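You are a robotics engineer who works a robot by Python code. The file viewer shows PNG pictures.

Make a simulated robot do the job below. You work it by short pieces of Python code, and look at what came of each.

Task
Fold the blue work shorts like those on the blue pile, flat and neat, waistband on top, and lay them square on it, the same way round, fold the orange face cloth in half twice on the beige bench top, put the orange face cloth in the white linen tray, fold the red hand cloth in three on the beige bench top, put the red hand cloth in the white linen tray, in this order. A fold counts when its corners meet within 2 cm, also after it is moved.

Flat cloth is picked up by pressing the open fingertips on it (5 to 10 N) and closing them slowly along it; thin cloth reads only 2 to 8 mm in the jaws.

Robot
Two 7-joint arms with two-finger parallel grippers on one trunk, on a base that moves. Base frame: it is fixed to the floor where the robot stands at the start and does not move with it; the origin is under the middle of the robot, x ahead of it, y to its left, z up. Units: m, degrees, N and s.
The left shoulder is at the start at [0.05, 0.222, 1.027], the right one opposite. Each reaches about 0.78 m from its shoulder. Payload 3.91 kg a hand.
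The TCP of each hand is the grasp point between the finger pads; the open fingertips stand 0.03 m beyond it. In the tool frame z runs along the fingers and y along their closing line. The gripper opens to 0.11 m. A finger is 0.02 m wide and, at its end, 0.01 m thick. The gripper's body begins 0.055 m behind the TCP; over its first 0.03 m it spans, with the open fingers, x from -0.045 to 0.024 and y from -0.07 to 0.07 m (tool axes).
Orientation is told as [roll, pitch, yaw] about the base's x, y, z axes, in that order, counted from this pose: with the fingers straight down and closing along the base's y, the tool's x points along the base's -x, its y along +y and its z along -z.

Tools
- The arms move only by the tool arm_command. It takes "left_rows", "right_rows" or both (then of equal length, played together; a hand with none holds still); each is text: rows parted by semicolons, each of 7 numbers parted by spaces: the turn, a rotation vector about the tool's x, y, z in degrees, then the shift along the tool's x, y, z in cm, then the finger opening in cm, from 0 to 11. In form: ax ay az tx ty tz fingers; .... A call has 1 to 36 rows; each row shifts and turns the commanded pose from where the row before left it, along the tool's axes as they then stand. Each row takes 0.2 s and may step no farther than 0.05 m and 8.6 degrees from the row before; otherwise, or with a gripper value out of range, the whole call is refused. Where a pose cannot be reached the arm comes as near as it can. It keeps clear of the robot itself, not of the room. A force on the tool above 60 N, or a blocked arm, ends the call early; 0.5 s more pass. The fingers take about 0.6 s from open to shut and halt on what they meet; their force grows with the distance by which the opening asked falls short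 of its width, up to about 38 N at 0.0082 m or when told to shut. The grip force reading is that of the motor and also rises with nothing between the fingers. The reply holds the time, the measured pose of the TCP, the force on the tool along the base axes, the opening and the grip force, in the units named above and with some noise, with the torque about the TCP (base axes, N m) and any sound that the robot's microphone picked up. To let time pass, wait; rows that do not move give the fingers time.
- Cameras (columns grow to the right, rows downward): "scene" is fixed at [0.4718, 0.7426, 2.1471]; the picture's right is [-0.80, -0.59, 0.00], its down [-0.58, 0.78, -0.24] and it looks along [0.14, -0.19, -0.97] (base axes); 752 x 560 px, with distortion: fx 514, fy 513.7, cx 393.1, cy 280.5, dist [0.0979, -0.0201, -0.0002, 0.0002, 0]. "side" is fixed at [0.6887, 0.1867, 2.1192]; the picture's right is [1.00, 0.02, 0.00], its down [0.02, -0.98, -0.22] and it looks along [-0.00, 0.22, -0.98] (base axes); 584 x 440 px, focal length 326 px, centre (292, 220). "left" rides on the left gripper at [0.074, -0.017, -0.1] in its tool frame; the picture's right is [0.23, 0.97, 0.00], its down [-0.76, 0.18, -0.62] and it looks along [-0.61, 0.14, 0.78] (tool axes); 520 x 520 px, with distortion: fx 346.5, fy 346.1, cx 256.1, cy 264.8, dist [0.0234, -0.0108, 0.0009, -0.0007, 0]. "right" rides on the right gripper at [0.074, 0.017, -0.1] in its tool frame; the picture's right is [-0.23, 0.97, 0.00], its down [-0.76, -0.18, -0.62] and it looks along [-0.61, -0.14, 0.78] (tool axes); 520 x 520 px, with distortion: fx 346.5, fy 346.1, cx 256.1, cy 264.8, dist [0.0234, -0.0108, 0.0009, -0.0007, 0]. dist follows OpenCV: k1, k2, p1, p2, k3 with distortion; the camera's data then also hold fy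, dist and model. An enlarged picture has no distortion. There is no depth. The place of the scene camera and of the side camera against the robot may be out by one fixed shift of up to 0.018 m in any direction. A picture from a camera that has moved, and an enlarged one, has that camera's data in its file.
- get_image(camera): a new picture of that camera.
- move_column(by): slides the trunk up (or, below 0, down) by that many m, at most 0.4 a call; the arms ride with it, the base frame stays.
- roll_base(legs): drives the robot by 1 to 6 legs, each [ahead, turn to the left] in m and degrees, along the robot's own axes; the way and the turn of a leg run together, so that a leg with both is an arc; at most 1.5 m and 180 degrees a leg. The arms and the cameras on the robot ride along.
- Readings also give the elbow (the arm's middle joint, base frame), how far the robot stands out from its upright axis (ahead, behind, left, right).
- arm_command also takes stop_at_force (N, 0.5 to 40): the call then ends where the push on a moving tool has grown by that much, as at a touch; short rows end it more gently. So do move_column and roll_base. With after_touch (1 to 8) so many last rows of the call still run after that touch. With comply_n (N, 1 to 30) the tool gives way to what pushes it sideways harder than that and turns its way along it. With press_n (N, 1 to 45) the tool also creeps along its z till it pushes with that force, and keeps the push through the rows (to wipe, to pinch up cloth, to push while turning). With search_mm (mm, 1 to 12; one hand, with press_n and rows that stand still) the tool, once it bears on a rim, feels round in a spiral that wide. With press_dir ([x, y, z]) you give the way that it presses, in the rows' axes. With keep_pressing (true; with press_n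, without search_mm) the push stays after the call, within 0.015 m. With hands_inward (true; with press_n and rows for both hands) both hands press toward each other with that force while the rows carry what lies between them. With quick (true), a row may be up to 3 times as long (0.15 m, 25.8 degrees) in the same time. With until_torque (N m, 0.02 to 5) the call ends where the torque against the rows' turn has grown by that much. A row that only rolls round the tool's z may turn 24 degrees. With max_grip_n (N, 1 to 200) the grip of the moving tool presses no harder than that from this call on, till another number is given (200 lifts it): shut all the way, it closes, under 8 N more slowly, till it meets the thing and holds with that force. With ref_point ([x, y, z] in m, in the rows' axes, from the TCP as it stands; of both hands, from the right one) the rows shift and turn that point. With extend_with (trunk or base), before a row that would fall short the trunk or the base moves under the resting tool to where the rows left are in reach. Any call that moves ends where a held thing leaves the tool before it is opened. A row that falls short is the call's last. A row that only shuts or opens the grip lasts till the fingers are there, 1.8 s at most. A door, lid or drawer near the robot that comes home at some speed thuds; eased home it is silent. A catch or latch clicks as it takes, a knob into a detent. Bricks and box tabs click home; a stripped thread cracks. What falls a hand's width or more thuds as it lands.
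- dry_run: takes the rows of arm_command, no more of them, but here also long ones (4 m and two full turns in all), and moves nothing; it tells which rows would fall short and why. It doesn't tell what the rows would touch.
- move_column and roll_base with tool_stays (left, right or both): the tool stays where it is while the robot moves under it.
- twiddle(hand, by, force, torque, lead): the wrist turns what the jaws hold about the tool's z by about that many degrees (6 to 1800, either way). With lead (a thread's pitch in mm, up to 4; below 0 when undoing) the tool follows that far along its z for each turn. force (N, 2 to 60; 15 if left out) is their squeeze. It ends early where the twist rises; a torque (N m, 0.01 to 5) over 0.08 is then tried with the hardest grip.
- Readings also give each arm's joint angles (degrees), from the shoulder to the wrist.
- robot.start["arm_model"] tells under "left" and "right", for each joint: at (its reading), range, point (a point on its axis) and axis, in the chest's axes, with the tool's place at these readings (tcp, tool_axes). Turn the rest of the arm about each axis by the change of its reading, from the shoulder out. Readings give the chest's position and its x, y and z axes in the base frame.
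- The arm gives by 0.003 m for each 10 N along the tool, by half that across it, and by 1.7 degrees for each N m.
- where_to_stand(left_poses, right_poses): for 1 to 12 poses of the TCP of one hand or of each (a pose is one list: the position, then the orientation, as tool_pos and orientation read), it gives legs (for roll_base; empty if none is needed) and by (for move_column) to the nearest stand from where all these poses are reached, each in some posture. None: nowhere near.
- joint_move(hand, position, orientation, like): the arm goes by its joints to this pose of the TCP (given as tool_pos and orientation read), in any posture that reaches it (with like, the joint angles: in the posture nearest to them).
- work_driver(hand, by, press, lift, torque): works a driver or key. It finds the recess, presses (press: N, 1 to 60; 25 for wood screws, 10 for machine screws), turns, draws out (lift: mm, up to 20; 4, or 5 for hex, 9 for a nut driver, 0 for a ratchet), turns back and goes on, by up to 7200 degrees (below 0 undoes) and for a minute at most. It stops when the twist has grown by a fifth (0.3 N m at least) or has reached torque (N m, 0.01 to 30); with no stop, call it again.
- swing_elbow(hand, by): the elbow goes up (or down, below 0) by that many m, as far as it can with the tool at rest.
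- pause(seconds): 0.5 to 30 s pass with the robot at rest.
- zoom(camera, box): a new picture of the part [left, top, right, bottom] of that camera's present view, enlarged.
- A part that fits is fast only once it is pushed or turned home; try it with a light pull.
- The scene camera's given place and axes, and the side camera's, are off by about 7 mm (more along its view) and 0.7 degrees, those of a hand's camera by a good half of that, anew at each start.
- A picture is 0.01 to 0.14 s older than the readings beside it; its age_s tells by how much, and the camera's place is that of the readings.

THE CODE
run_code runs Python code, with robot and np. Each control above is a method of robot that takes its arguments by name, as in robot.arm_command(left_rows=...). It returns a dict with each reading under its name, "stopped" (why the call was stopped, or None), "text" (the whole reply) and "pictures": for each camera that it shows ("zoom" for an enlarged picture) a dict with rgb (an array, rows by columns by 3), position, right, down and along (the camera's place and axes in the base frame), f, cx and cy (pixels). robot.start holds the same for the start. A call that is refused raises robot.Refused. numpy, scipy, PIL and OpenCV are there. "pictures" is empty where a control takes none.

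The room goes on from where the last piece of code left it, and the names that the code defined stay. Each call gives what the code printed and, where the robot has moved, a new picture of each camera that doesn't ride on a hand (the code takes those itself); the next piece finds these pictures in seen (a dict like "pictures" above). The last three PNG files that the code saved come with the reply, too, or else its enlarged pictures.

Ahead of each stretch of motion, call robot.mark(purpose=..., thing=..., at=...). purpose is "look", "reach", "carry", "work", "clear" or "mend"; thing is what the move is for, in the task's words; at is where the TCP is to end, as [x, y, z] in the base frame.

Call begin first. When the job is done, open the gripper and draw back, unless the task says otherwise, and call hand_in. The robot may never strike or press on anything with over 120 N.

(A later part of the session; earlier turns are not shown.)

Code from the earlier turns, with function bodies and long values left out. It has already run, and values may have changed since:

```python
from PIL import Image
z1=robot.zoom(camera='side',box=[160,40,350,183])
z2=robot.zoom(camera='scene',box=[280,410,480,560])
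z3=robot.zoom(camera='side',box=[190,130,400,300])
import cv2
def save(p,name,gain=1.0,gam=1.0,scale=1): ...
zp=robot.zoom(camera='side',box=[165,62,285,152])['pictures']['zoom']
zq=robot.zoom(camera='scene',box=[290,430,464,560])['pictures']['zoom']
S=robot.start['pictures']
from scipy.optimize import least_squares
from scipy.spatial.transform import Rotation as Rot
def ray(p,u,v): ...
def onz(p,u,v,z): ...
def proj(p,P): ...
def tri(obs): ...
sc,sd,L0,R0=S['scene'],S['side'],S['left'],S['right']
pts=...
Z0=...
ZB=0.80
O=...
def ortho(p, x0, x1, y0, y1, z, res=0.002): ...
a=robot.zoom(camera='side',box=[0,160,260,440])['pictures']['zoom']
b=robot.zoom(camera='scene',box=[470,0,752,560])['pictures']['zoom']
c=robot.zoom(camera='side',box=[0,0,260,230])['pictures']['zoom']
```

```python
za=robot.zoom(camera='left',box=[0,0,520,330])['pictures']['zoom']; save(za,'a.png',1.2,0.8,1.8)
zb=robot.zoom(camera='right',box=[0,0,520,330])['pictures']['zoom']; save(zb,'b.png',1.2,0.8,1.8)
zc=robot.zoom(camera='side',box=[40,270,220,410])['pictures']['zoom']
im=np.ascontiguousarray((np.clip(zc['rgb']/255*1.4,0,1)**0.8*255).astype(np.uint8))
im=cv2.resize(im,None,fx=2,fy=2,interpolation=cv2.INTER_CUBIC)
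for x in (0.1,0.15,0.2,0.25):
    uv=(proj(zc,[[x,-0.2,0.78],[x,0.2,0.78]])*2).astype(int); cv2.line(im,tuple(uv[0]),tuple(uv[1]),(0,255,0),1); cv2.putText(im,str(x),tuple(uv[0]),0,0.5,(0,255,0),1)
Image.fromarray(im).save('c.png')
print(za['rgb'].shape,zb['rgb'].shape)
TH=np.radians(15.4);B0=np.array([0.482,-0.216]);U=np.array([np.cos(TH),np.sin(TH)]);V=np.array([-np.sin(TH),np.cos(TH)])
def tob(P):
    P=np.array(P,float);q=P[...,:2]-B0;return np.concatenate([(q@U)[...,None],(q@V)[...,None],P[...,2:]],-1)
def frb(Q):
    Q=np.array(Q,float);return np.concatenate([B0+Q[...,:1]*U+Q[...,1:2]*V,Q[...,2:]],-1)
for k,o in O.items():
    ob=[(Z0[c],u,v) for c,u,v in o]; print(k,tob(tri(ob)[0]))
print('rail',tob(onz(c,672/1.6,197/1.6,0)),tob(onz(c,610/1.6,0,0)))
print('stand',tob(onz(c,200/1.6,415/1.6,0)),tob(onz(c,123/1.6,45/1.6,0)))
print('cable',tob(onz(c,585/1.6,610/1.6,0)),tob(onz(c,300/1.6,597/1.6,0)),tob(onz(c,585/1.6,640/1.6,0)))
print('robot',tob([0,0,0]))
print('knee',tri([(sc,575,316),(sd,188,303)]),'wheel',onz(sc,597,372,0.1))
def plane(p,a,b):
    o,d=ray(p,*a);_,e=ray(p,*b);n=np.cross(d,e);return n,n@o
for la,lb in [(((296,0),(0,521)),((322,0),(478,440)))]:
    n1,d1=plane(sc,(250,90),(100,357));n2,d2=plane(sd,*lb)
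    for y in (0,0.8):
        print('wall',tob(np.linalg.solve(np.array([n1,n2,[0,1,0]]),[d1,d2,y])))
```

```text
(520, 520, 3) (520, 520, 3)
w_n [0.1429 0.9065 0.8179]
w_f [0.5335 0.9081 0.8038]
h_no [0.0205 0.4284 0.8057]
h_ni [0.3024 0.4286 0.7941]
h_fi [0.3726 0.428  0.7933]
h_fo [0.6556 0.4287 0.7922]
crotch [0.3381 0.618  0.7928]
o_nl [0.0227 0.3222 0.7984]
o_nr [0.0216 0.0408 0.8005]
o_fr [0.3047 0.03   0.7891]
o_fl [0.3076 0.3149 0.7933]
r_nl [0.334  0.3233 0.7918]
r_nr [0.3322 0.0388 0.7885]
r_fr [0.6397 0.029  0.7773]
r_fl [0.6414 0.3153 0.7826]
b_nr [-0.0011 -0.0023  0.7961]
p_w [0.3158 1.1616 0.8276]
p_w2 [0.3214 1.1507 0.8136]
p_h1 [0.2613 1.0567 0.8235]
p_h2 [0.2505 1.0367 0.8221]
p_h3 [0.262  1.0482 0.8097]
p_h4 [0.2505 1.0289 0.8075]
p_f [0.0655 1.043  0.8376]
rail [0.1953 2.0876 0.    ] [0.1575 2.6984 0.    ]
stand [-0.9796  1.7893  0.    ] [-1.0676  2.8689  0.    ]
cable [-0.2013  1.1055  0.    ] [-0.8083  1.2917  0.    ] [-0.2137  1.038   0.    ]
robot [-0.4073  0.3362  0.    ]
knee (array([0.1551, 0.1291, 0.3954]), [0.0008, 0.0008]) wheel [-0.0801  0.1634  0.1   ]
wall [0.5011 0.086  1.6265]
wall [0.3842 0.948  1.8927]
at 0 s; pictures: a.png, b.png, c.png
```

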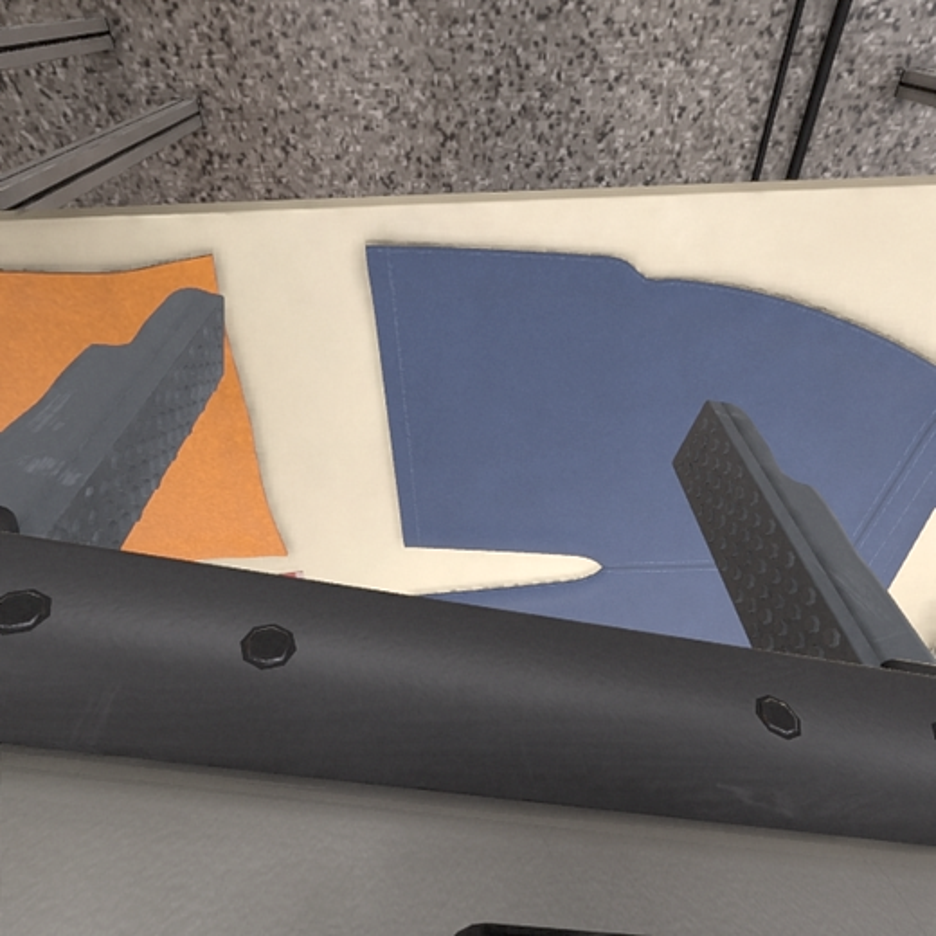

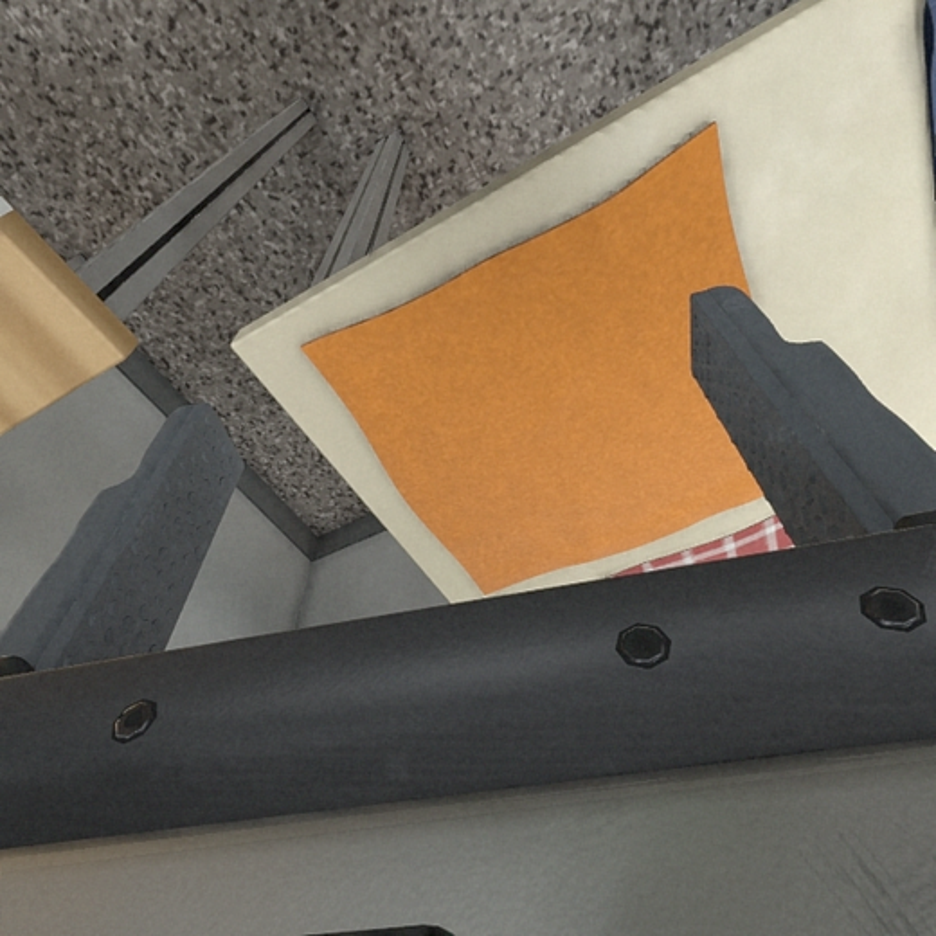

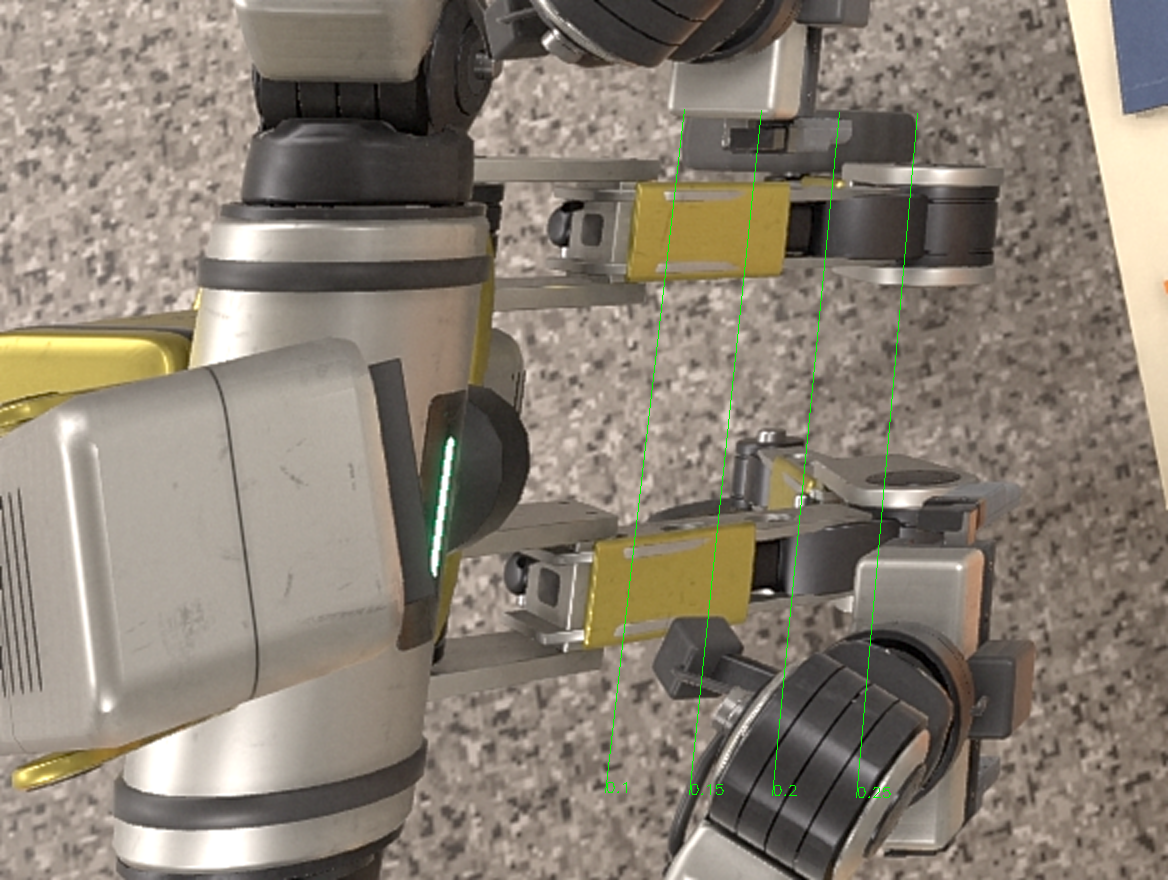

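```python
R0m=np.diag([-1.,1,-1])
def Rof(o): return Rot.from_euler('xyz',o,degrees=True).as_matrix()@R0m
def oof(R): return Rot.from_matrix(R@R0m).as_euler('xyz',degrees=True)
CAL={k:np.zeros(6) for k in ('scene','side','left','right')}
def fix(p,name,c=None):
    c=CAL[name] if c is None else c
    A=np.array([p['right'],p['down'],p['along']]).T
    u_,_,vt=np.linalg.svd(A);A=u_@vt
    q=dict(p);q['position']=np.array(p['position'])+A@c[:3];A2=A@Rot.from_rotvec(c[3:]).as_matrix()
    q['right'],q['down'],q['along']=A2.T;return q
Z0['za']=za;Z0['zb']=zb
CAMOF={'sc_cl':'scene','sc_sh':'scene','sc_pile':'scene','zq':'scene','sd_cl':'side','sd_sh':'side','sd_pile':'side','zp':'side','za':'left','zb':'right'}
O['h_no'].append(('za',366/1.8,245/1.8));O['h_ni'].append(('za',404/1.8,546/1.8));O['crotch'].append(('za',602/1.8,568/1.8))
O['o_nl']+=[('za',214/1.8,255/1.8),('zb',716/1.8,123/1.8)];O['o_fl'].append(('za',287/1.8,555/1.8));O['r_nl'].append(('za',302/1.8,572/1.8))
O['o_nr'].append(('zb',303/1.8,347/1.8));O['o_fr'].append(('zb',484/1.8,594/1.8));O['b_nr'].append(('zb',231/1.8,344/1.8))
FLAT={k:0.003 for k in O if k[0] in 'whcor'};FLAT['b_nr']=0.0
def bundle(zfix=None,verbose=True):
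    global ZB,PTS
    names=list(O);X0=np.array([tri([(Z0[c],u,v) for c,u,v in O[k]])[0] for k in names])
    cams=list(CAL)
    def res(x):
        cal={k:x[6*i:6*i+6] for i,k in enumerate(cams)};zb_=x[24];X=x[25:].reshape(-1,3);r=[]
        F={c:fix(Z0[c],CAMOF[c],cal[CAMOF[c]]) for c in CAMOF}
        for k,P in zip(names,X):
            for c,u,v in O[k]: r+=list((proj(F[c],P)[0]-[u,v])/1.2)
            if k in FLAT: r.append((P[2]-zb_-FLAT[k])/0.002)
        for k in cams:
            s=(0.01,0.012) if k in('scene','side') else (0.003,0.006)
            r+=list(cal[k][:3]/s[0])+list(cal[k][3:]/s[1])
        if zfix: r.append((zb_-zfix)/0.0005)
        return np.array(r)
    s=least_squares(res,np.r_[np.concatenate([CAL[k] for k in cams]),0.8,X0.ravel()],loss='soft_l1')
    for i,k in enumerate(cams): CAL[k]=s.x[6*i:6*i+6]
    ZB=s.x[24];PTS=dict(zip(names,s.x[25:].reshape(-1,3)))
    if verbose:
        print('cost',s.cost,'ZB',ZB)
        for k in cams: print(k,CAL[k][:3],np.degrees(CAL[k][3:]))
        for k in names: print(k,tob(PTS[k]))
bundle()
def orthob(p,u0,u1,v0,v1,z,res=0.001,gain=1.0,gam=1.0,grid=0.05):
    # seen from the robot: up = +u, left = +v
    vs=np.arange(v1,v0,-res);us=np.arange(u1,u0,-res)
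    Vv,Uu=np.meshgrid(vs,us);P=frb(np.c_[Uu.ravel(),Vv.ravel(),np.full(Uu.size,z)])
    uv=proj(p,P).astype(np.float32)
    bad=((P-p['position'])@p['along'])<0.02; uv[bad]=-100
    im=cv2.remap(p['rgb'],uv[:,0].reshape(Uu.shape),uv[:,1].reshape(Uu.shape),cv2.INTER_CUBIC)
    im=np.ascontiguousarray((np.clip(im/255*gain,0,1)**gam*255).astype(np.uint8))
    if grid:
        ov=im.copy()
        for u in np.arange(np.ceil(u0/grid)*grid,u1,grid):
            r=int(round((u1-u)/res));cv2.line(ov,(0,r),(im.shape[1],r),(0,255,0),1)
        for v in np.arange(np.ceil(v0/grid)*grid,v1,grid):
            c=int(round((v1-v)/res));cv2.line(ov,(c,0),(c,im.shape[0]),(0,255,0),1)
        im=cv2.addWeighted(ov,0.35,im,0.65,0)
        for u in np.arange(np.ceil(u0/grid)*grid,u1,grid): cv2.putText(im,'%.2f'%u,(2,int((u1-u)/res)-2),0,0.4,(255,0,255),1)
        for v in np.arange(np.ceil(v0/grid)*grid,v1,grid): cv2.putText(im,'%.2f'%v,(int((v1-v)/res)+2,12),0,0.4,(255,0,255),1)
    return im
Image.fromarray(np.hstack([orthob(fix(zp,'side'),-0.02,0.38,0.98,1.44,0.825,0.0006,2,0.8),orthob(fix(zq,'scene'),-0.02,0.38,0.98,1.44,0.825,0.0006,2,0.8)])).save('a.png')
Image.fromarray(np.hstack([orthob(fix(Z0['sd_sh'],'side'),-0.02,0.72,0.38,0.98,ZB+0.003,0.001,1.5,0.8),orthob(fix(Z0['sc_sh'],'scene'),-0.02,0.72,0.38,0.98,ZB+0.003,0.001,1.5,0.8)])).save('b.png')
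```

```text
cost 10.8519264335327 ZB 0.7973722513291381
scene [ 0.0069  0.0049 -0.0063] [ 0.3221 -0.4848  0.3742]
side [ 0.0023 -0.0041  0.0036] [-0.146   0.0403  0.0028]
left [-0.0014  0.0001 -0.001 ] [ 0.0144 -0.108  -0.0447]
right [ 0.001  -0.0002  0.0012] [0.0605 0.0378 0.1817]
w_n [0.1455 0.9082 0.801 ]
w_f [0.5395 0.9079 0.8006]
h_no [0.0235 0.4282 0.8007]
h_ni [0.3061 0.4286 0.7997]
h_fi [0.3762 0.4282 0.8002]
h_fo [0.6584 0.4278 0.8007]
crotch [0.3416 0.618  0.7997]
o_nl [0.0262 0.3235 0.8001]
o_nr [0.0248 0.0414 0.8013]
o_fr [0.3078 0.0339 0.8008]
o_fl [0.311  0.3157 0.8007]
r_nl [0.3373 0.3243 0.8   ]
r_nr [0.3348 0.0424 0.8004]
r_fr [0.6381 0.0356 0.8001]
r_fl [0.6413 0.3171 0.7998]
b_nr [ 0.0017 -0.0017  0.7972]
p_w [0.3217 1.1645 0.8195]
p_w2 [0.3271 1.1534 0.8056]
p_h1 [0.2669 1.0587 0.8167]
p_h2 [0.2557 1.0385 0.8156]
p_h3 [0.2672 1.0501 0.803 ]
p_h4 [0.2558 1.0306 0.8011]
p_f [0.0695 1.0458 0.8293]
at 0 s; pictures: a.png, b.png
```

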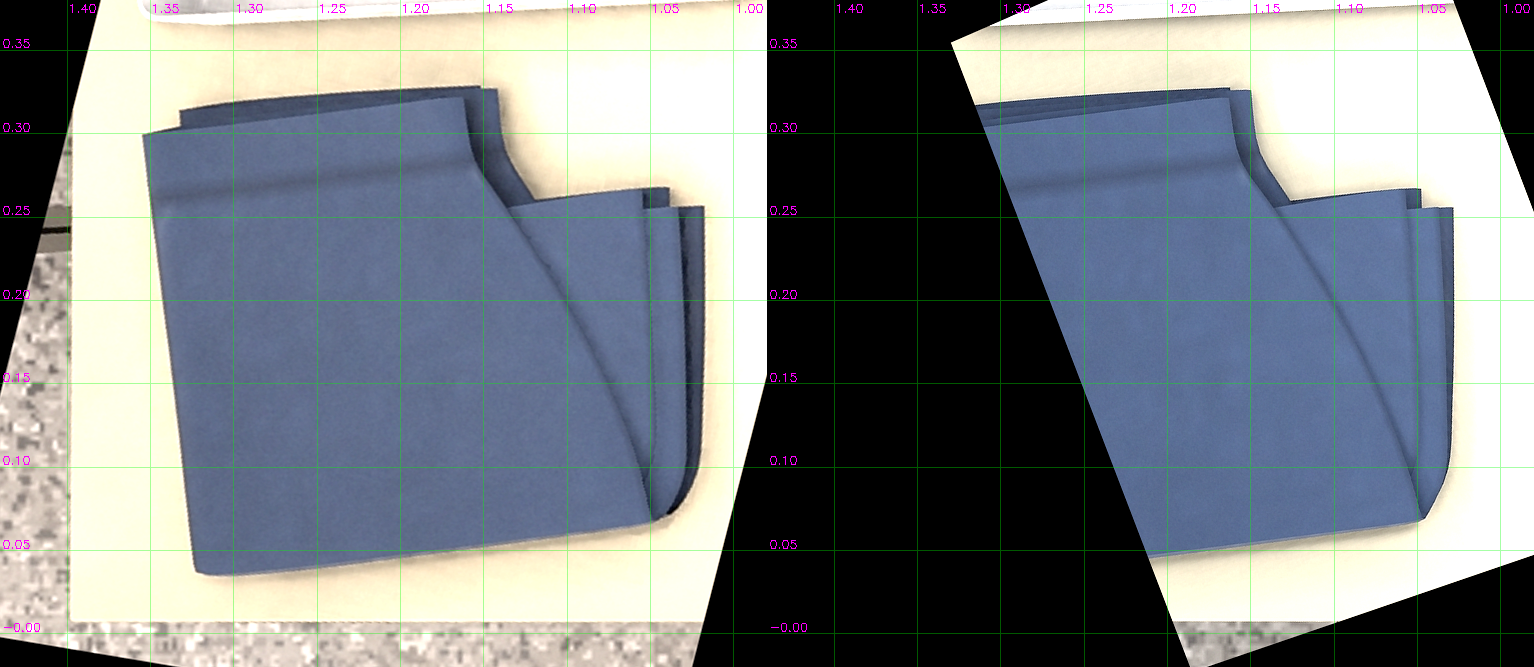

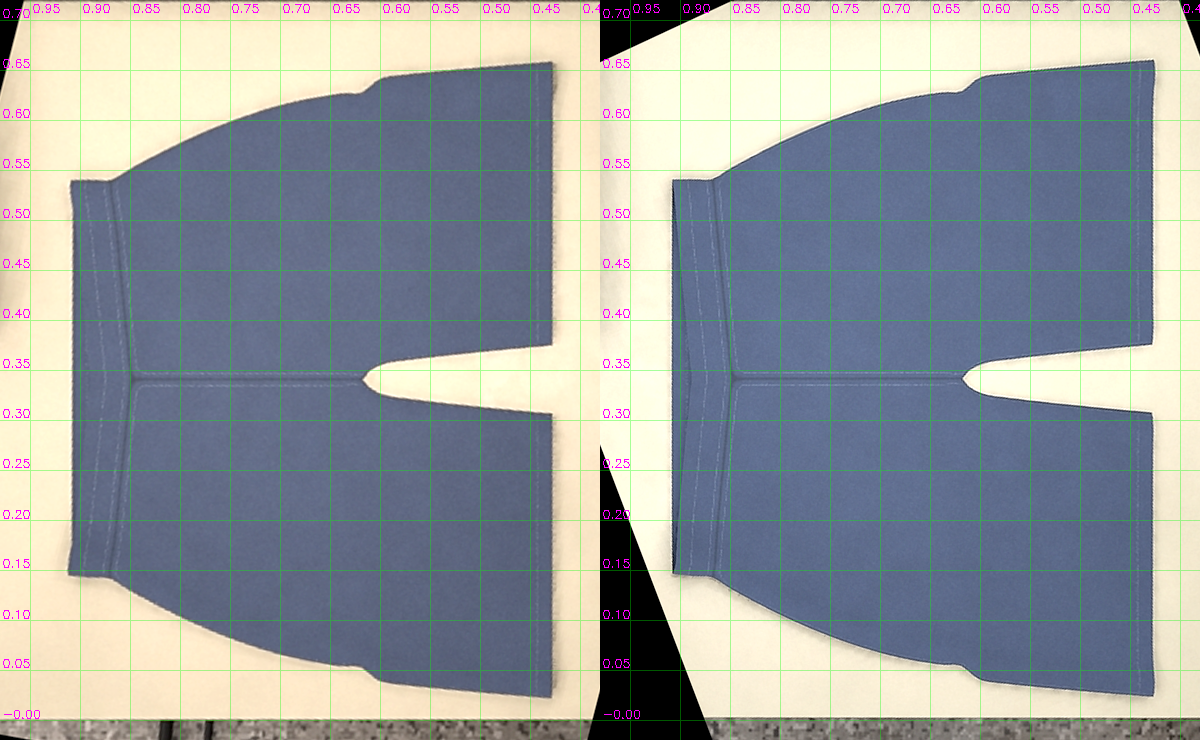

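```python
AM=robot.start['arm_model']
def fk(hand,q):
    m=AM[hand];R=np.eye(3);t=np.zeros(3);P=[];A=[]
    for p,a,q0,qi in zip(m['point'],m['axis'],m['at'],q):
        p=np.array(p);a=np.array(a)/np.linalg.norm(a)
        P.append(R@p+t);A.append(R@a)
        Ri=Rot.from_rotvec(a*np.radians(qi-q0)).as_matrix()
        t=t+R@(p-Ri@p);R=R@Ri
    return R@np.array(m['tcp'])+t,R@np.array(m['tool_axes']).T,np.array(P),np.array(A)
def ik(hand,pos,R,q0,it=80):
    lo,hi=np.array(AM[hand]['range']).T;q=np.array(q0,float)
    for i in range(it):
        p,Rc,P,A=fk(hand,q);e=np.r_[pos-p,0.3*Rot.from_matrix(R@Rc.T).as_rotvec()]
        if np.linalg.norm(e)<3e-4:break
        J=np.r_[np.cross(A,p-P).T,0.3*A.T]
        w=np.clip(np.minimum(q-lo,hi-q)/20,0.05,1)
        dq=np.degrees((J*w).T@np.linalg.solve((J*w)@J.T+1e-4*np.eye(6),e))
        dq*=min(1,12/np.abs(dq).max());q=np.clip(q+dq,lo+1,hi-1)
    return q,np.linalg.norm(e)
THd=np.degrees(TH)
def Rb(tilt=0,yaw=0,az=None,roll=0):
    # yaw: bench-relative heading of the tool; tilt: fingers lean toward azimuth az (default: yaw)
    az=yaw if az is None else az
    a=np.radians(az+THd);ax=np.array([np.sin(a),-np.cos(a),0])
    return Rot.from_rotvec(ax*np.radians(tilt)).as_matrix()@Rot.from_euler('z',yaw+THd,degrees=True).as_matrix()@R0m
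def tcp_of(tip_b,R): return frb(tip_b)-R[:,2]*0.03
def chk(hand,stand,tip,R,q0=None):
    u,v,h,z=stand;C=frb([u,v,z]);Rc=Rot.from_euler('z',h+THd,degrees=True).as_matrix()
    q,e=ik(hand,Rc.T@(tcp_of(tip,R)-C),Rc.T@R,AM[hand]['at'] if q0 is None else q0)
    el=tob(Rc@fk(hand,q)[2][3]+C)
    return q.round(0),round(e,4),el
for st in [(-0.13,0.64,15,1.02),(-0.15,0.64,12,1.02),(-0.12,0.64,12,1.02)]:
  for t in (20,25,30,35):
    print(st,t,chk('left',st,[0.525,0.875,0.80],Rb(t))[:2],chk('right',st,[0.642,0.46,0.80],Rb(t))[:2])
for st in [(-0.38,0.58,15,1.02),(-0.33,0.6,15,1.15),(-0.42,0.57,15,1.05)]:
  for t in (30,45):
    print(st,t,chk('left',st,[0.16,0.875,0.81],Rb(t)),chk('right',st,[0.04,0.46,0.81],Rb(t)))
a=robot.zoom(camera='scene',box=[0,0,752,560])['pictures']['zoom'];save(a,'a.png',1.2,0.8,1)
b=robot.zoom(camera='side',box=[0,0,584,440])['pictures']['zoom'];save(b,'b.png',1.5,0.8,1.5)
```

```text
(-0.13, 0.64, 15, 1.02) 20 (array([ -65.,  146.,   58.,   60.,  -72.,   52., -150.]), np.float64(0.2915)) (array([  89.,   18.,  -98.,   10.,  -85.,   68., -171.]), np.float64(0.0071))
(-0.13, 0.64, 15, 1.02) 25 (array([ -65.,  146.,   57.,   64.,  -77.,   47., -145.]), np.float64(0.2733)) (array([  95.,   27., -116.,   32.,  -76.,   58., -160.]), np.float64(0.0002))
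(-0.13, 0.64, 15, 1.02) 30 (array([ -65.,  146.,   57.,   68.,  -84.,   42., -138.]), np.float64(0.257)) (array([  98.,   32., -119.,   44.,  -82.,   51., -150.]), np.float64(0.0))
(-0.13, 0.64, 15, 1.02) 35 (array([ -65.,  146.,   55.,   72.,  -93.,   38., -130.]), np.float64(0.243)) (array([  99.,   36., -122.,   53.,  -89.,   44., -141.]), np.float64(0.0))
(-0.15, 0.64, 12, 1.02) 20 (array([ -65.,  146.,   56.,   55.,  -68.,   52., -153.]), np.float64(0.2883)) (array([  89.,   15.,  -94.,   12.,  -89.,   66., -171.]), np.float64(0.0425))
(-0.15, 0.64, 12, 1.02) 25 (array([ -65.,  146.,   55.,   60.,  -74.,   47., -148.]), np.float64(0.2691)) (array([  88.,   13.,  -97.,    7.,  -86.,   61., -171.]), np.float64(0.016))
(-0.15, 0.64, 12, 1.02) 30 (array([ -65.,  146.,   55.,   64.,  -81.,   42., -142.]), np.float64(0.2517)) (array([  88.,   14., -107.,   10.,  -78.,   56., -171.]), np.float64(0.0016))
(-0.15, 0.64, 12, 1.02) 35 (array([ -65.,  146.,   54.,   68.,  -89.,   37., -134.]), np.float64(0.2368)) (array([  93.,   24., -116.,   33.,  -82.,   46., -155.]), np.float64(0.0))
(-0.12, 0.64, 12, 1.02) 20 (array([ -65.,  146.,   56.,   62.,  -72.,   53., -149.]), np.float64(0.2436)) (array([  89.,   14.,  -99.,   10.,  -84.,   68., -171.]), np.float64(0.0069))
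(-0.12, 0.64, 12, 1.02) 25 (array([ -65.,  146.,   56.,   66.,  -78.,   47., -144.]), np.float64(0.2244)) (array([  95.,   23., -116.,   31.,  -76.,   58., -160.]), np.float64(0.0001))
(-0.12, 0.64, 12, 1.02) 30 (array([ -65.,  146.,   55.,   70.,  -85.,   42., -137.]), np.float64(0.2074)) (array([  97.,   28., -118.,   44.,  -82.,   51., -150.]), np.float64(0.0))
(-0.12, 0.64, 12, 1.02) 35 (array([ -65.,  146.,   54.,   74.,  -94.,   38., -128.]), np.float64(0.1931)) (array([  99.,   32., -121.,   53.,  -89.,   45., -141.]), np.float64(0.0002))
(-0.38, 0.58, 15, 1.02) 30 (array([ -65.,  146.,   52.,   90.,  -92.,   43., -133.]), np.float64(0.0413), array([-0.2001,  1.017 ,  1.117 ])) (array([ 129.,   51., -138.,  143., -120.,   70.,  -70.]), np.float64(0.0054), array([-0.0603,  0.2032,  1.132 ]))
(-0.38, 0.58, 15, 1.02) 45 (array([ -65.,  146.,   45.,  101., -128.,   33.,  -99.]), np.float64(0.0053), array([-0.2005,  1.0182,  1.1149])) (array([ 123.,   46., -142.,  143., -143.,   82.,  -52.]), np.float64(0.0665), array([-0.0387,  0.229 ,  1.1259]))
(-0.33, 0.6, 15, 1.15) 30 (array([ -65.,  146.,   37.,  100., -126.,   30.,  -94.]), np.float64(0.1251), array([-0.1513,  1.0399,  1.2428])) (array([  98.,   48., -145.,  143., -157.,   75.,  -50.]), np.float64(0.0008), array([0.031 , 0.2445, 1.164 ]))
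(-0.33, 0.6, 15, 1.15) 45 (array([ -65.,  146.,   34.,  107., -163.,   38.,  -58.]), np.float64(0.1373), array([-0.1517,  1.0406,  1.2419])) (array([  90.,   37., -146.,  143., -163.,   95.,  -34.]), np.float64(0.0381), array([0.0566, 0.2994, 1.1318]))
(-0.42, 0.57, 15, 1.05) 30 (array([ -65.,  146.,   49.,   79.,  -86.,   37., -139.]), np.float64(0.1176), array([-0.2403,  1.0076,  1.1459])) (array([ 122.,   48., -138.,  134., -124.,   65.,  -71.]), np.float64(0.0), array([-0.0799,  0.2128,  1.1493]))
(-0.42, 0.57, 15, 1.05) 45 (array([ -65.,  146.,   43.,   90., -127.,   26., -100.]), np.float64(0.0863), array([-0.2407,  1.0087,  1.1443])) (array([ 116.,   43., -142.,  141., -148.,   77.,  -53.]), np.float64(0.0), array([-0.0627,  0.2329,  1.1358]))
at 0 s; pictures: a.png, b.png
```

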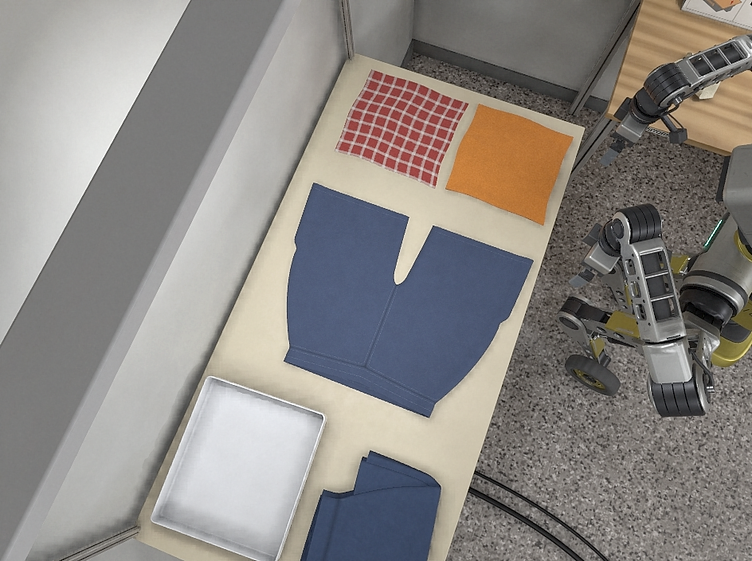

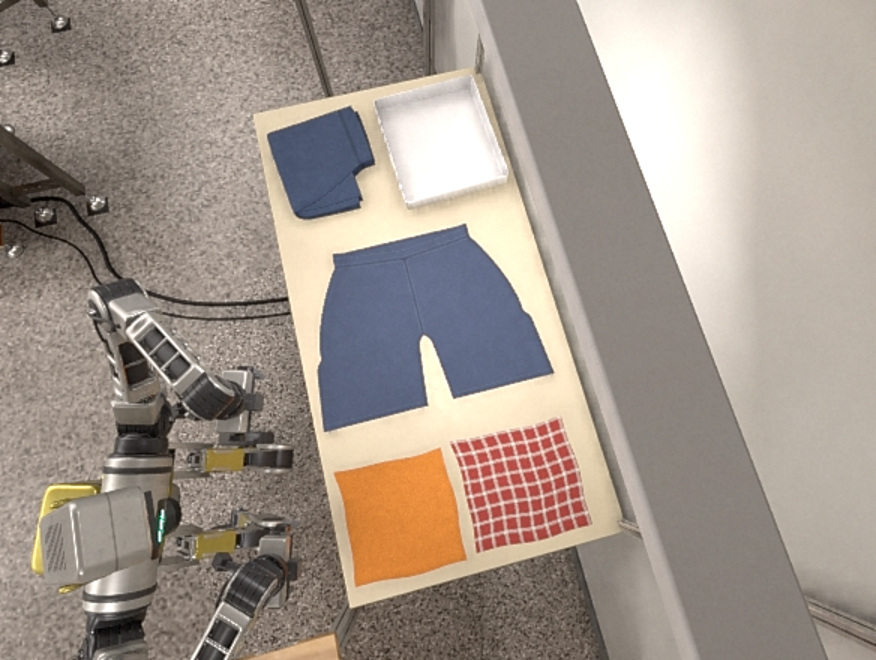

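```python
n1,d1=plane(fix(a,'scene'),(280,0),(0,556));n2,d2=plane(fix(b,'side'),(466/1.5,0),(678/1.5,440))
for y in (0,0.8): print('shelf edge',tob(np.linalg.solve(np.array([n1,n2,[0,1,0]]),[d1,d2,y])))
qr=np.array([80,30,-80,70,-60,70,20.]);ql=qr*[1,1,-1,1,-1,1,-1]
print(fk('right',qr)[:2],fk('left',ql)[:2])
def Rt(tilt=0,yaw=0,az=None): return Rb(tilt,yaw+180,yaw if az is None else az)
QN={'left':ql,'right':qr}
for st in [(-0.13,0.64,15,1.02),(-0.12,0.66,15,1.02),(-0.12,0.66,18,1.02)]:
  for t in (20,25,30):
    print(st,t,chk('left',st,[0.525,0.875,0.80],Rt(t),ql),chk('right',st,[0.642,0.46,0.80],Rt(t),qr))
for st in [(-0.38,0.59,15,1.02),(-0.42,0.58,15,1.02),(-0.46,0.57,15,1.05)]:
  for t in (30,45):
    print(st,t,chk('left',st,[0.16,0.875,0.81],Rt(t),ql),chk('right',st,[0.04,0.46,0.81],Rt(t),qr))
for t in (10,20,25,30):
    R=Rt(t)
    print(t,robot.where_to_stand(left_poses=[list(tcp_of([0.525,0.875,0.80],R))+list(oof(R))],right_poses=[list(tcp_of([0.642,0.46,0.80],R))+list(oof(R))])['text'])
```

```text
shelf edge [0.3825 0.1187 1.893 ]
shelf edge [0.391  0.9461 1.872 ]
(array([ 0.5314, -0.0554, -0.1733]), array([[ 0.9799,  0.174 , -0.098 ],
       [ 0.1925, -0.6919,  0.6959],
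       [ 0.0533, -0.7007, -0.7114]])) (array([ 0.1409,  0.7423, -0.1044]), array([[ 0.3451,  0.6198, -0.7048],
       [ 0.9239, -0.0921,  0.3714],
       [ 0.1653, -0.7793, -0.6045]]))
(-0.13, 0.64, 15, 1.02) 20 (array([ 85., -16.,  24.,   8., 156.,  72.,  -3.]), np.float64(0.0018), array([0.159 , 0.8714, 1.0132])) (array([ 89.,  17., -95.,   8., -87.,  68.,   7.]), np.float64(0.0039), array([0.2738, 0.4492, 1.0131]))
(-0.13, 0.64, 15, 1.02) 25 (array([ 71., -20.,  18.,  34., 159.,  79.,  -8.]), np.float64(0.0001), array([0.1494, 0.8444, 0.9482])) (array([ 90.,  28., -96.,  32., -93.,  63.,  21.]), np.float64(0.0), array([0.2698, 0.3882, 1.016 ]))
(-0.13, 0.64, 15, 1.02) 30 (array([ 64., -21.,  15.,  46., 161.,  79., -10.]), np.float64(0.0), array([0.1387, 0.8347, 0.9167])) (array([ 90.,  34., -98.,  44., -99.,  58.,  30.]), np.float64(0.0001), array([0.263 , 0.3579, 1.0163]))
(-0.12, 0.66, 15, 1.02) 20 (array([ 76., -20.,  17.,  27., 160.,  81.,  -4.]), np.float64(0.0), array([0.1637, 0.8641, 0.9685])) (array([ 90.,  27., -95.,  24., -90.,  68.,  13.]), np.float64(0.0002), array([0.2812, 0.4172, 1.0171]))
(-0.12, 0.66, 15, 1.02) 25 (array([ 67., -22.,  12.,  42., 162.,  83.,  -6.]), np.float64(0.0001), array([0.1528, 0.8529, 0.929 ])) (array([ 90.,  35., -96.,  40., -95.,  63.,  23.]), np.float64(0.0001), array([0.2729, 0.3773, 1.018 ]))
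(-0.12, 0.66, 15, 1.02) 30 (array([ 61., -22.,   9.,  51., 163.,  82.,  -7.]), np.float64(0.0068), array([0.1418, 0.8479, 0.9018])) (array([  90.,   39.,  -97.,   50., -100.,   58.,   31.]), np.float64(0.0001), array([0.2649, 0.3533, 1.0172]))
(-0.12, 0.66, 18, 1.02) 20 (array([ 85., -20.,  15.,   8., 163.,  72.,  -0.]), np.float64(0.0035), array([0.1571, 0.8809, 1.0131])) (array([ 90.,  35., -96.,  35., -92.,  68.,  19.]), np.float64(0.0), array([0.286 , 0.3936, 1.0195]))
(-0.12, 0.66, 18, 1.02) 25 (array([ 71., -22.,  11.,  32., 163.,  79.,  -4.]), np.float64(0.0155), array([0.1481, 0.8673, 0.9493])) (array([ 90.,  41., -96.,  47., -97.,  63.,  26.]), np.float64(0.0001), array([0.2772, 0.3642, 1.0191]))
(-0.12, 0.66, 18, 1.02) 30 (array([ 64., -22.,   8.,  45., 163.,  79.,  -6.]), np.float64(0.0318), array([0.137 , 0.8628, 0.9147])) (array([  90.,   46.,  -97.,   56., -102.,   58.,   33.]), np.float64(0.0002), array([0.269 , 0.3435, 1.0178]))
(-0.38, 0.59, 15, 1.02) 30 (array([ 44., -22.,  12.,  90., 163., 101., -23.]), np.float64(0.0), array([-0.1607,  0.7675,  0.8349])) (array([  96.,   65., -102.,  143., -124.,   87.,   97.]), np.float64(0.0106), array([-0.0682,  0.1729,  1.0319]))
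(-0.38, 0.59, 15, 1.02) 45 (array([ 128.,  -22.,  146.,  108.,  133.,   39., -111.]), np.float64(0.1874), array([-0.1403,  0.7796,  1.18  ])) (array([  88.,   64., -106.,  143., -150.,   95.,  105.]), np.float64(0.0708), array([-0.0651,  0.1759,  1.0085]))
(-0.42, 0.58, 15, 1.02) 30 (array([ 52., -21.,  17.,  77., 162.,  95., -23.]), np.float64(0.0001), array([-0.1796,  0.7686,  0.8614])) (array([  97.,   62., -103.,  136., -122.,   83.,   92.]), np.float64(0.0), array([-0.0969,  0.1746,  1.0357]))
(-0.42, 0.58, 15, 1.02) 45 (array([ 122.,  -22.,  146.,   94.,  123.,   35., -100.]), np.float64(0.1447), array([-0.166 ,  0.7735,  1.1561])) (array([  90.,   61., -105.,  143., -147.,   89.,  102.]), np.float64(0.0038), array([-0.095 ,  0.1761,  1.0143]))
(-0.46, 0.57, 15, 1.05) 30 (array([ 58., -21.,  26.,  60., 157.,  83., -24.]), np.float64(0.0), array([-0.2039,  0.7654,  0.9174])) (array([  94.,   58., -105.,  126., -126.,   77.,   90.]), np.float64(0.0), array([-0.1218,  0.1814,  1.0562]))
(-0.46, 0.57, 15, 1.05) 45 (array([112., -22., 146.,  77., 116.,  30., -91.]), np.float64(0.0848), array([-0.1858,  0.7689,  1.1385])) (array([  86.,   58., -106.,  133., -150.,   83.,  100.]), np.float64(0.0), array([-0.1242,  0.1792,  1.0326]))
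10 legs: None
by: None
20 legs: None
by: None
25 legs: None
by: None
30 legs: None
by: None
at 0 s; pictures: scene, side
```

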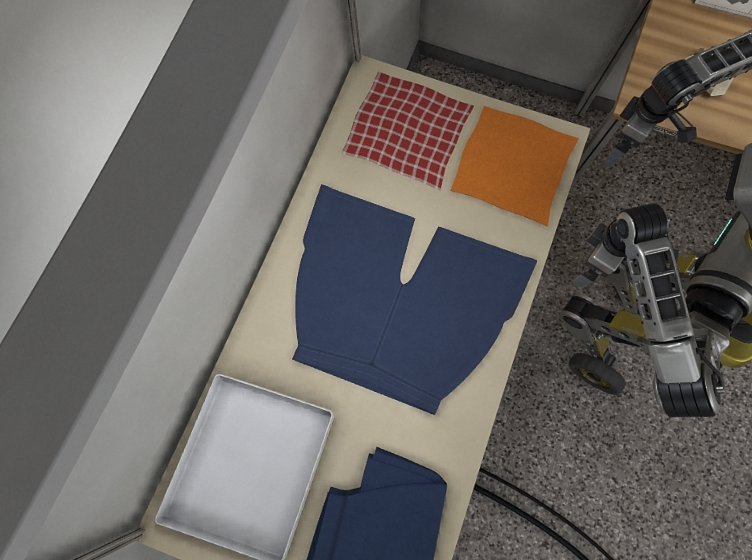

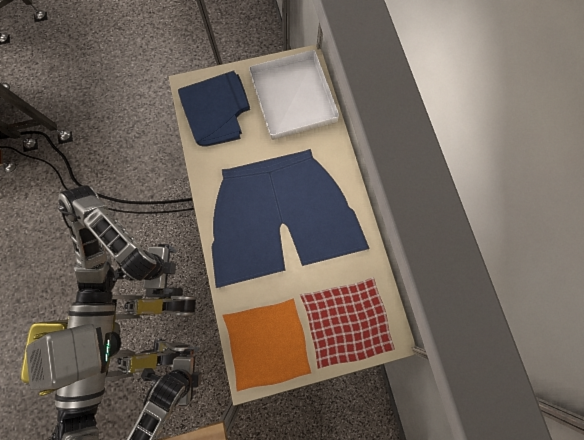

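```python
print(fk('left',qr)[:2])
ql=qr.copy();QN={'left':ql,'right':qr}
for st in [(-0.13,0.64,15,1.02),(-0.12,0.66,15,1.02),(-0.13,0.64,13,1.02)]:
  for t in (25,30):
    print(st,t,chk('left',st,[0.525,0.875,0.80],Rt(t),ql),chk('right',st,[0.642,0.46,0.80],Rt(t),qr))
for t in (25,35,45):
    R=Rt(t)
    lp=[list(tcp_of([0.525,0.875,0.80],R))+list(oof(R))];rp=[list(tcp_of([0.642,0.46,0.80],R))+list(oof(R))]
    for kw in (dict(left_poses=lp),dict(right_poses=rp),dict(left_poses=lp,right_poses=rp)):
        r=robot.where_to_stand(**kw);print(t,list(kw),r['text'].replace('\n',' '))
        if r.get('legs'):
            x=y=0;h=0.2
            for d,a_ in r['legs']:
                if abs(a_)<1e-6: x+=d*np.cos(np.radians(h));y+=d*np.sin(np.radians(h))
                else:
                    rr=d/np.radians(a_);x+=rr*(np.sin(np.radians(h+a_))-np.sin(np.radians(h)));y-=rr*(np.cos(np.radians(h+a_))-np.cos(np.radians(h)))
                h+=a_
            print('   ->',tob([x,y,0]),h-THd)
import inspect
print([m for m in dir(robot) if not m.startswith('_')])
```

```text
(array([ 0.5315,  0.0554, -0.1734]), array([[ 0.9799, -0.1741, -0.0979],
       [-0.1924, -0.692 , -0.6958],
       [ 0.0533,  0.7006, -0.7115]]))
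(-0.13, 0.64, 15, 1.02) 25 (array([ 90.,   2., -98.,  34., -91.,  62.,  19.]), np.float64(0.0), array([0.1507, 0.9377, 1.0182])) (array([ 90.,  28., -96.,  32., -93.,  63.,  21.]), np.float64(0.0), array([0.2698, 0.3882, 1.016 ]))
(-0.13, 0.64, 15, 1.02) 30 (array([ 91.,   8., -99.,  46., -96.,  56.,  27.]), np.float64(0.0), array([0.1424, 0.9659, 1.0195])) (array([ 90.,  34., -98.,  44., -99.,  58.,  30.]), np.float64(0.0001), array([0.263 , 0.3579, 1.0163]))
(-0.12, 0.66, 15, 1.02) 25 (array([ 91.,   4., -99.,  42., -93.,  62.,  25.]), np.float64(0.0), array([0.1588, 0.9654, 1.0227])) (array([ 90.,  35., -96.,  40., -95.,  63.,  23.]), np.float64(0.0001), array([0.2729, 0.3773, 1.018 ]))
(-0.12, 0.66, 15, 1.02) 30 (array([  92.,    9., -101.,   51.,  -98.,   57.,   33.]), np.float64(0.0), array([0.1515, 0.9884, 1.024 ])) (array([  90.,   39.,  -97.,   50., -100.,   58.,   31.]), np.float64(0.0001), array([0.2649, 0.3533, 1.0172]))
(-0.13, 0.64, 13, 1.02) 25 (array([ 91.,   7., -98.,  40., -92.,  62.,  22.]), np.float64(0.0), array([0.1547, 0.9527, 1.0209])) (array([ 89.,  22., -96.,  24., -92.,  63.,  17.]), np.float64(0.0002), array([0.2655, 0.4062, 1.0137]))
(-0.13, 0.64, 13, 1.02) 30 (array([  91.,   12., -100.,   50.,  -98.,   56.,   30.]), np.float64(0.0), array([0.1465, 0.9766, 1.0218])) (array([ 89.,  30., -97.,  40., -98.,  57.,  27.]), np.float64(0.0002), array([0.2593, 0.3678, 1.0149]))
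25 ['left_poses'] legs: [[0.0, 63.4], [0.3354, 0.0], [0.0, -78.4]] by: 0.0
   -> [-0.1838  0.5863  0.    ] -30.200000000000003
25 ['right_poses'] legs: [[0.0, 56.3], [0.2704, 0.0], [0.0, 33.7]] by: 0.0
   -> [-0.2036  0.514   0.    ] 74.80000000000001
25 ['left_poses', 'right_poses'] legs: None by: None
35 ['left_poses'] legs: [[0.0, 68.2], [0.4039, 0.0], [0.0, -68.2]] by: 0.0
   -> [-0.1643  0.6588  0.    ] -15.199999999999996
35 ['right_poses'] legs: [[0.0, 56.3], [0.2704, 0.0], [0.0, 33.7]] by: 0.0
   -> [-0.2036  0.514   0.    ] 74.80000000000001
35 ['left_poses', 'right_poses'] legs: None by: None
45 ['left_poses'] legs: [[0.0, 63.4], [0.3354, 0.0], [0.0, -63.4]] by: 0.0
   -> [-0.1838  0.5863  0.    ] -15.199999999999996
45 ['right_poses'] legs: [[0.0, 56.3], [0.2704, 0.0], [0.0, 33.7]] by: 0.0
   -> [-0.2036  0.514   0.    ] 74.80000000000001
45 ['left_poses', 'right_poses'] legs: [[0.0, 71.6], [0.4743, 0.0], [0.0, -41.6]] by: -0.1
   -> [-0.1449  0.7313  0.    ] 14.799999999999997
['Refused', 'start']
at 0 s; pictures: scene, side
```

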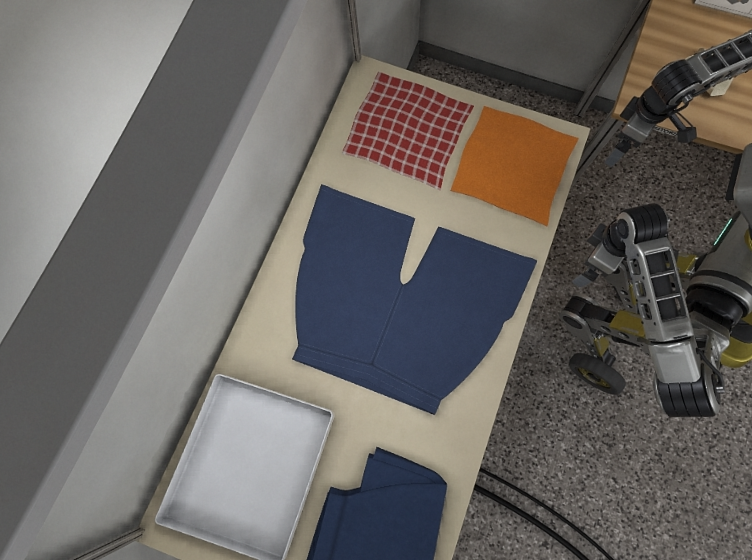

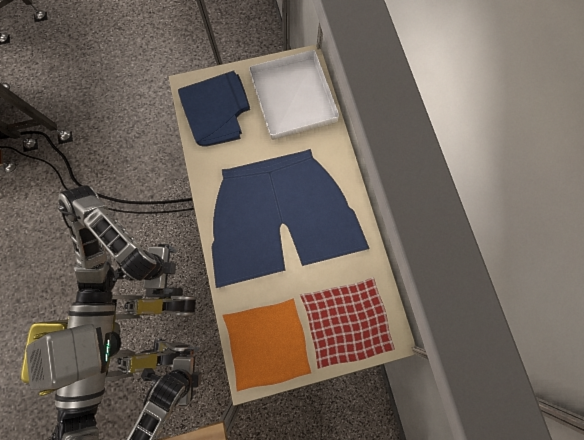

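```python
from scipy.spatial.transform import Slerp
ST=dict(robot.start)
def upd(r,show=True):
    global ST
    ST.update({k:v for k,v in r.items() if k!='pictures'})
    if r.get('stopped'): print('STOPPED:',r['stopped'])
    if show: status()
    return r
def pose(h): return np.array(ST[h+'_tool_pos'],float),Rof(ST[h+'_orientation'])
def tip(h):
    p,R=pose(h);return tob(p+0.03*R[:,2])
def stand():
    x,y,hd=ST['robot x, y, heading'];c=tob(ST['chest position']);return (c[0],c[1],hd-THd,c[2])
def status():
    print('t',ST['time_s'],'stand',np.round(stand(),3))
    for h in('left','right'):
        print(' ',h,'tip',tip(h),'ori',ST[h+'_orientation'],'F',ST[h+'_contact_force'],'w',ST[h+'_width'],'g',ST[h+'_grasp_force'],'q',np.round(ST[h+'_joint angles']).astype(int),'el',tob(ST[h+'_elbow']).round(2))
def rows_from(p,R,poses):
    out=[]
    for p2,R2,w in poses:
        t=R.T@(p2-p)*100;a=np.degrees(Rot.from_matrix(R.T@R2).as_rotvec())
        out.append('%.3f %.3f %.3f %.3f %.3f %.3f %.2f'%(*a,*t,w*100));p,R=p2,R2
    return '; '.join(out)
def legs_end(st,legs):
    u,v,h=st[:3];h=np.radians(h)
    for d,a in legs:
        a=np.radians(a);c=d*np.sinc(a/2/np.pi);u+=c*np.cos(h+a/2);v+=c*np.sin(h+a/2);h+=a
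    return np.array([u,v,np.degrees(h)])
def rel(st_from,st_to,p,R):
    # world pose as held at st_from, re-expressed for the robot standing at st_to
    Rz=Rot.from_euler('z',st_to[2]-st_from[2],degrees=True).as_matrix()
    return frb([st_to[0],st_to[1],st_to[3]])+Rz@(p-frb([st_from[0],st_from[1],st_from[3]])),Rz@R
S1=(-0.125,0.65,14,1.0266)
p0,Rr=pose('right')
for t in (25,30):
    R=Rt(t);p,R=rel(S1,stand(),tcp_of([0.642,0.46,0.80],R),R)
    mid=Rot.from_euler('z',-90,degrees=True).as_matrix()@Rr
    mid2=Rot.from_euler('z',90,degrees=True).as_matrix()@Rr
    for m in (mid,mid2):
        print(t,robot.dry_run(right_rows=rows_from(p0,Rr,[((p0+p)/2,m,0.04),(p,R,0.04)]))['text'])
s=least_squares(lambda x:legs_end(stand(),[[0.05,x[0]],[x[1],0],[0.12,x[2]],[0.07,0]])-S1[:3],[80,0.2,-50]);print(s.x,s.fun)
for i in range(1,5): print(legs_end(stand(),[[0.05,s.x[0]],[s.x[1],0],[0.12,s.x[2]],[0.07,0]][:i]))
for h,tp in (('left',[0.40,0.875,0.95]),('right',[0.51,0.46,0.95])): print(chk(h,S1,tp,Rt(25),qr))
```

```text
25 every row is in reach
25 right hand would fall short: row 1, 2 (row 1: joint 6, 7 at its end (1 is at the shoulder); short by 0.116 m and 41.0 degrees; another posture of the arm reaches the last pose; with extend_with the robot looks for a place from which the rows are in reach)
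30 every row is in reach
30 right hand would fall short: row 1, 2 (row 1: joint 6, 7 at its end (1 is at the shoulder); short by 0.115 m and 41.0 degrees; another posture of the arm reaches the last pose; with extend_with the robot looks for a place from which the rows are in reach)
[ 82.2748   0.2188 -53.0748] [-0.  0. -0.]
[-0.3661  0.3563 67.0748]
[-0.2809  0.5578 67.0748]
[-0.1929  0.6331 14.    ]
[-0.125  0.65  14.   ]
(array([109.,  29., -94.,  86., -91.,  78.,  45.]), np.float64(0.0001), array([0.0885, 1.0606, 1.1143]))
(array([109.,  54., -94.,  86., -98.,  84.,  46.]), np.float64(0.0), array([0.2093, 0.2692, 1.0875]))
at 0 s; pictures: scene, side
```

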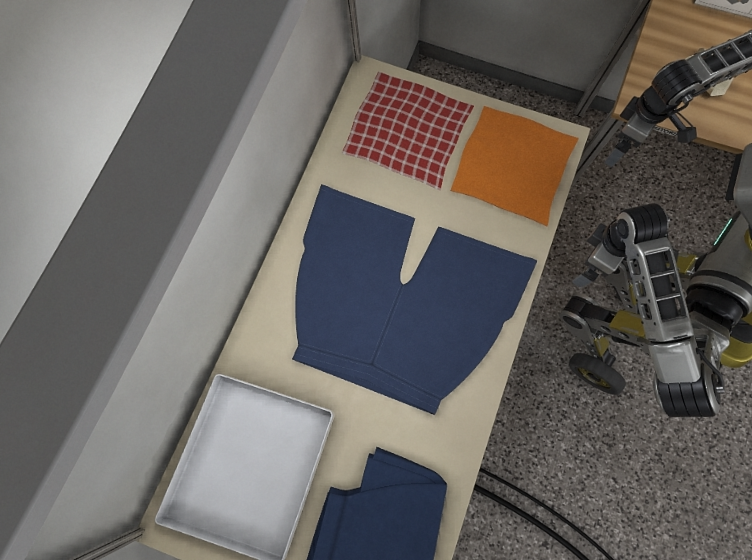

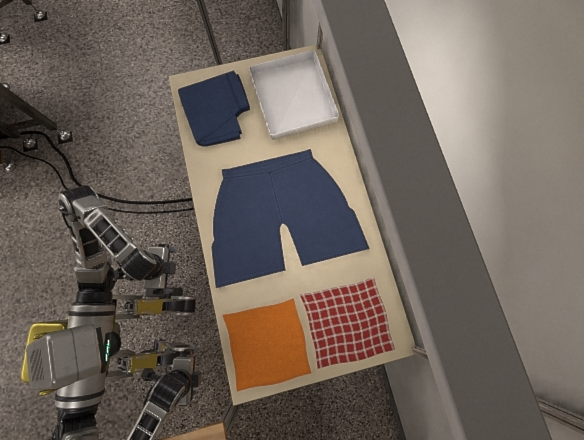

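```python
print('wood corner',tri([(fix(sc,'scene'),611,137),(fix(sd,'side'),222,422)]))
robot.mark(purpose='reach',thing='blue work shorts',at=list(tcp_of([0.642,0.46,0.80],Rt(25))))
r=upd(robot.roll_base(legs=[[0.05,82.3],[0.219,0],[0.12,-53.1]]))
print(r['text'])
```

```text
wood corner (array([ 0.4197, -0.3202,  0.6658]), [0.0009, 0.0009])
t 7.7 stand [-0.198  0.635 15.5    1.027]
  left tip [0.0373 0.9628 1.0976] ori [-0.1, 0.3, 31.2] F [1.3, 0.9, 0.6] w 0.1099 g 0.1 q [  -9  135   44  103  -38  102 -139] el [-0.22  1.07  1.24]
  right tip [0.1983 0.7051 1.0645] ori [0.0, 0.0, 31.0] F [1.6, -0.8, 0.8] w 0.1099 g 0.0 q [ 135   16 -103   81  -47   98 -117] el [0.13 0.43 1.23]
time_s: 7.7
left_tool_pos: [0.2624, 0.7223, 1.1276]
left_orientation: [-0.1, 0.3, 31.2]
left_contact_force: [1.3, 0.9, 0.6]
left_torque: [-0.09, 0.22, 0.15]
left_width: 0.1099
left_grasp_force: 0.1
left_joint angles: [-8.6, 134.6, 44.0, 103.1, -38.5, 102.5, -139.1]
left_elbow: [-0.013, 0.757, 1.241]
right_tool_pos: [0.4859, 0.5164, 1.0945]
right_orientation: [0.0, 0.0, 31.0]
right_contact_force: [1.6, -0.8, 0.8]
right_torque: [0.12, 0.24, -0.07]
right_width: 0.1099
right_grasp_force: 0.0
right_joint angles: [135.3, 15.7, -103.1, 80.6, -47.3, 98.0, -117.3]
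right_elbow: [0.49, 0.233, 1.231]
trunk travel left (down, up): [-0.269, 0.214]
robot x, y, heading: [0.1231, 0.3468, 30.9]
stands out: [0.45, 0.29, 0.5, 0.35]
chest position: [0.1221, 0.3434, 1.0266]
chest axes: [[0.8574, 0.5146, 0.0], [-0.5146, 0.8574, -0.0001], [-0.0001, 0.0001, 1.0]]
at 8 s; pictures: scene, side
```

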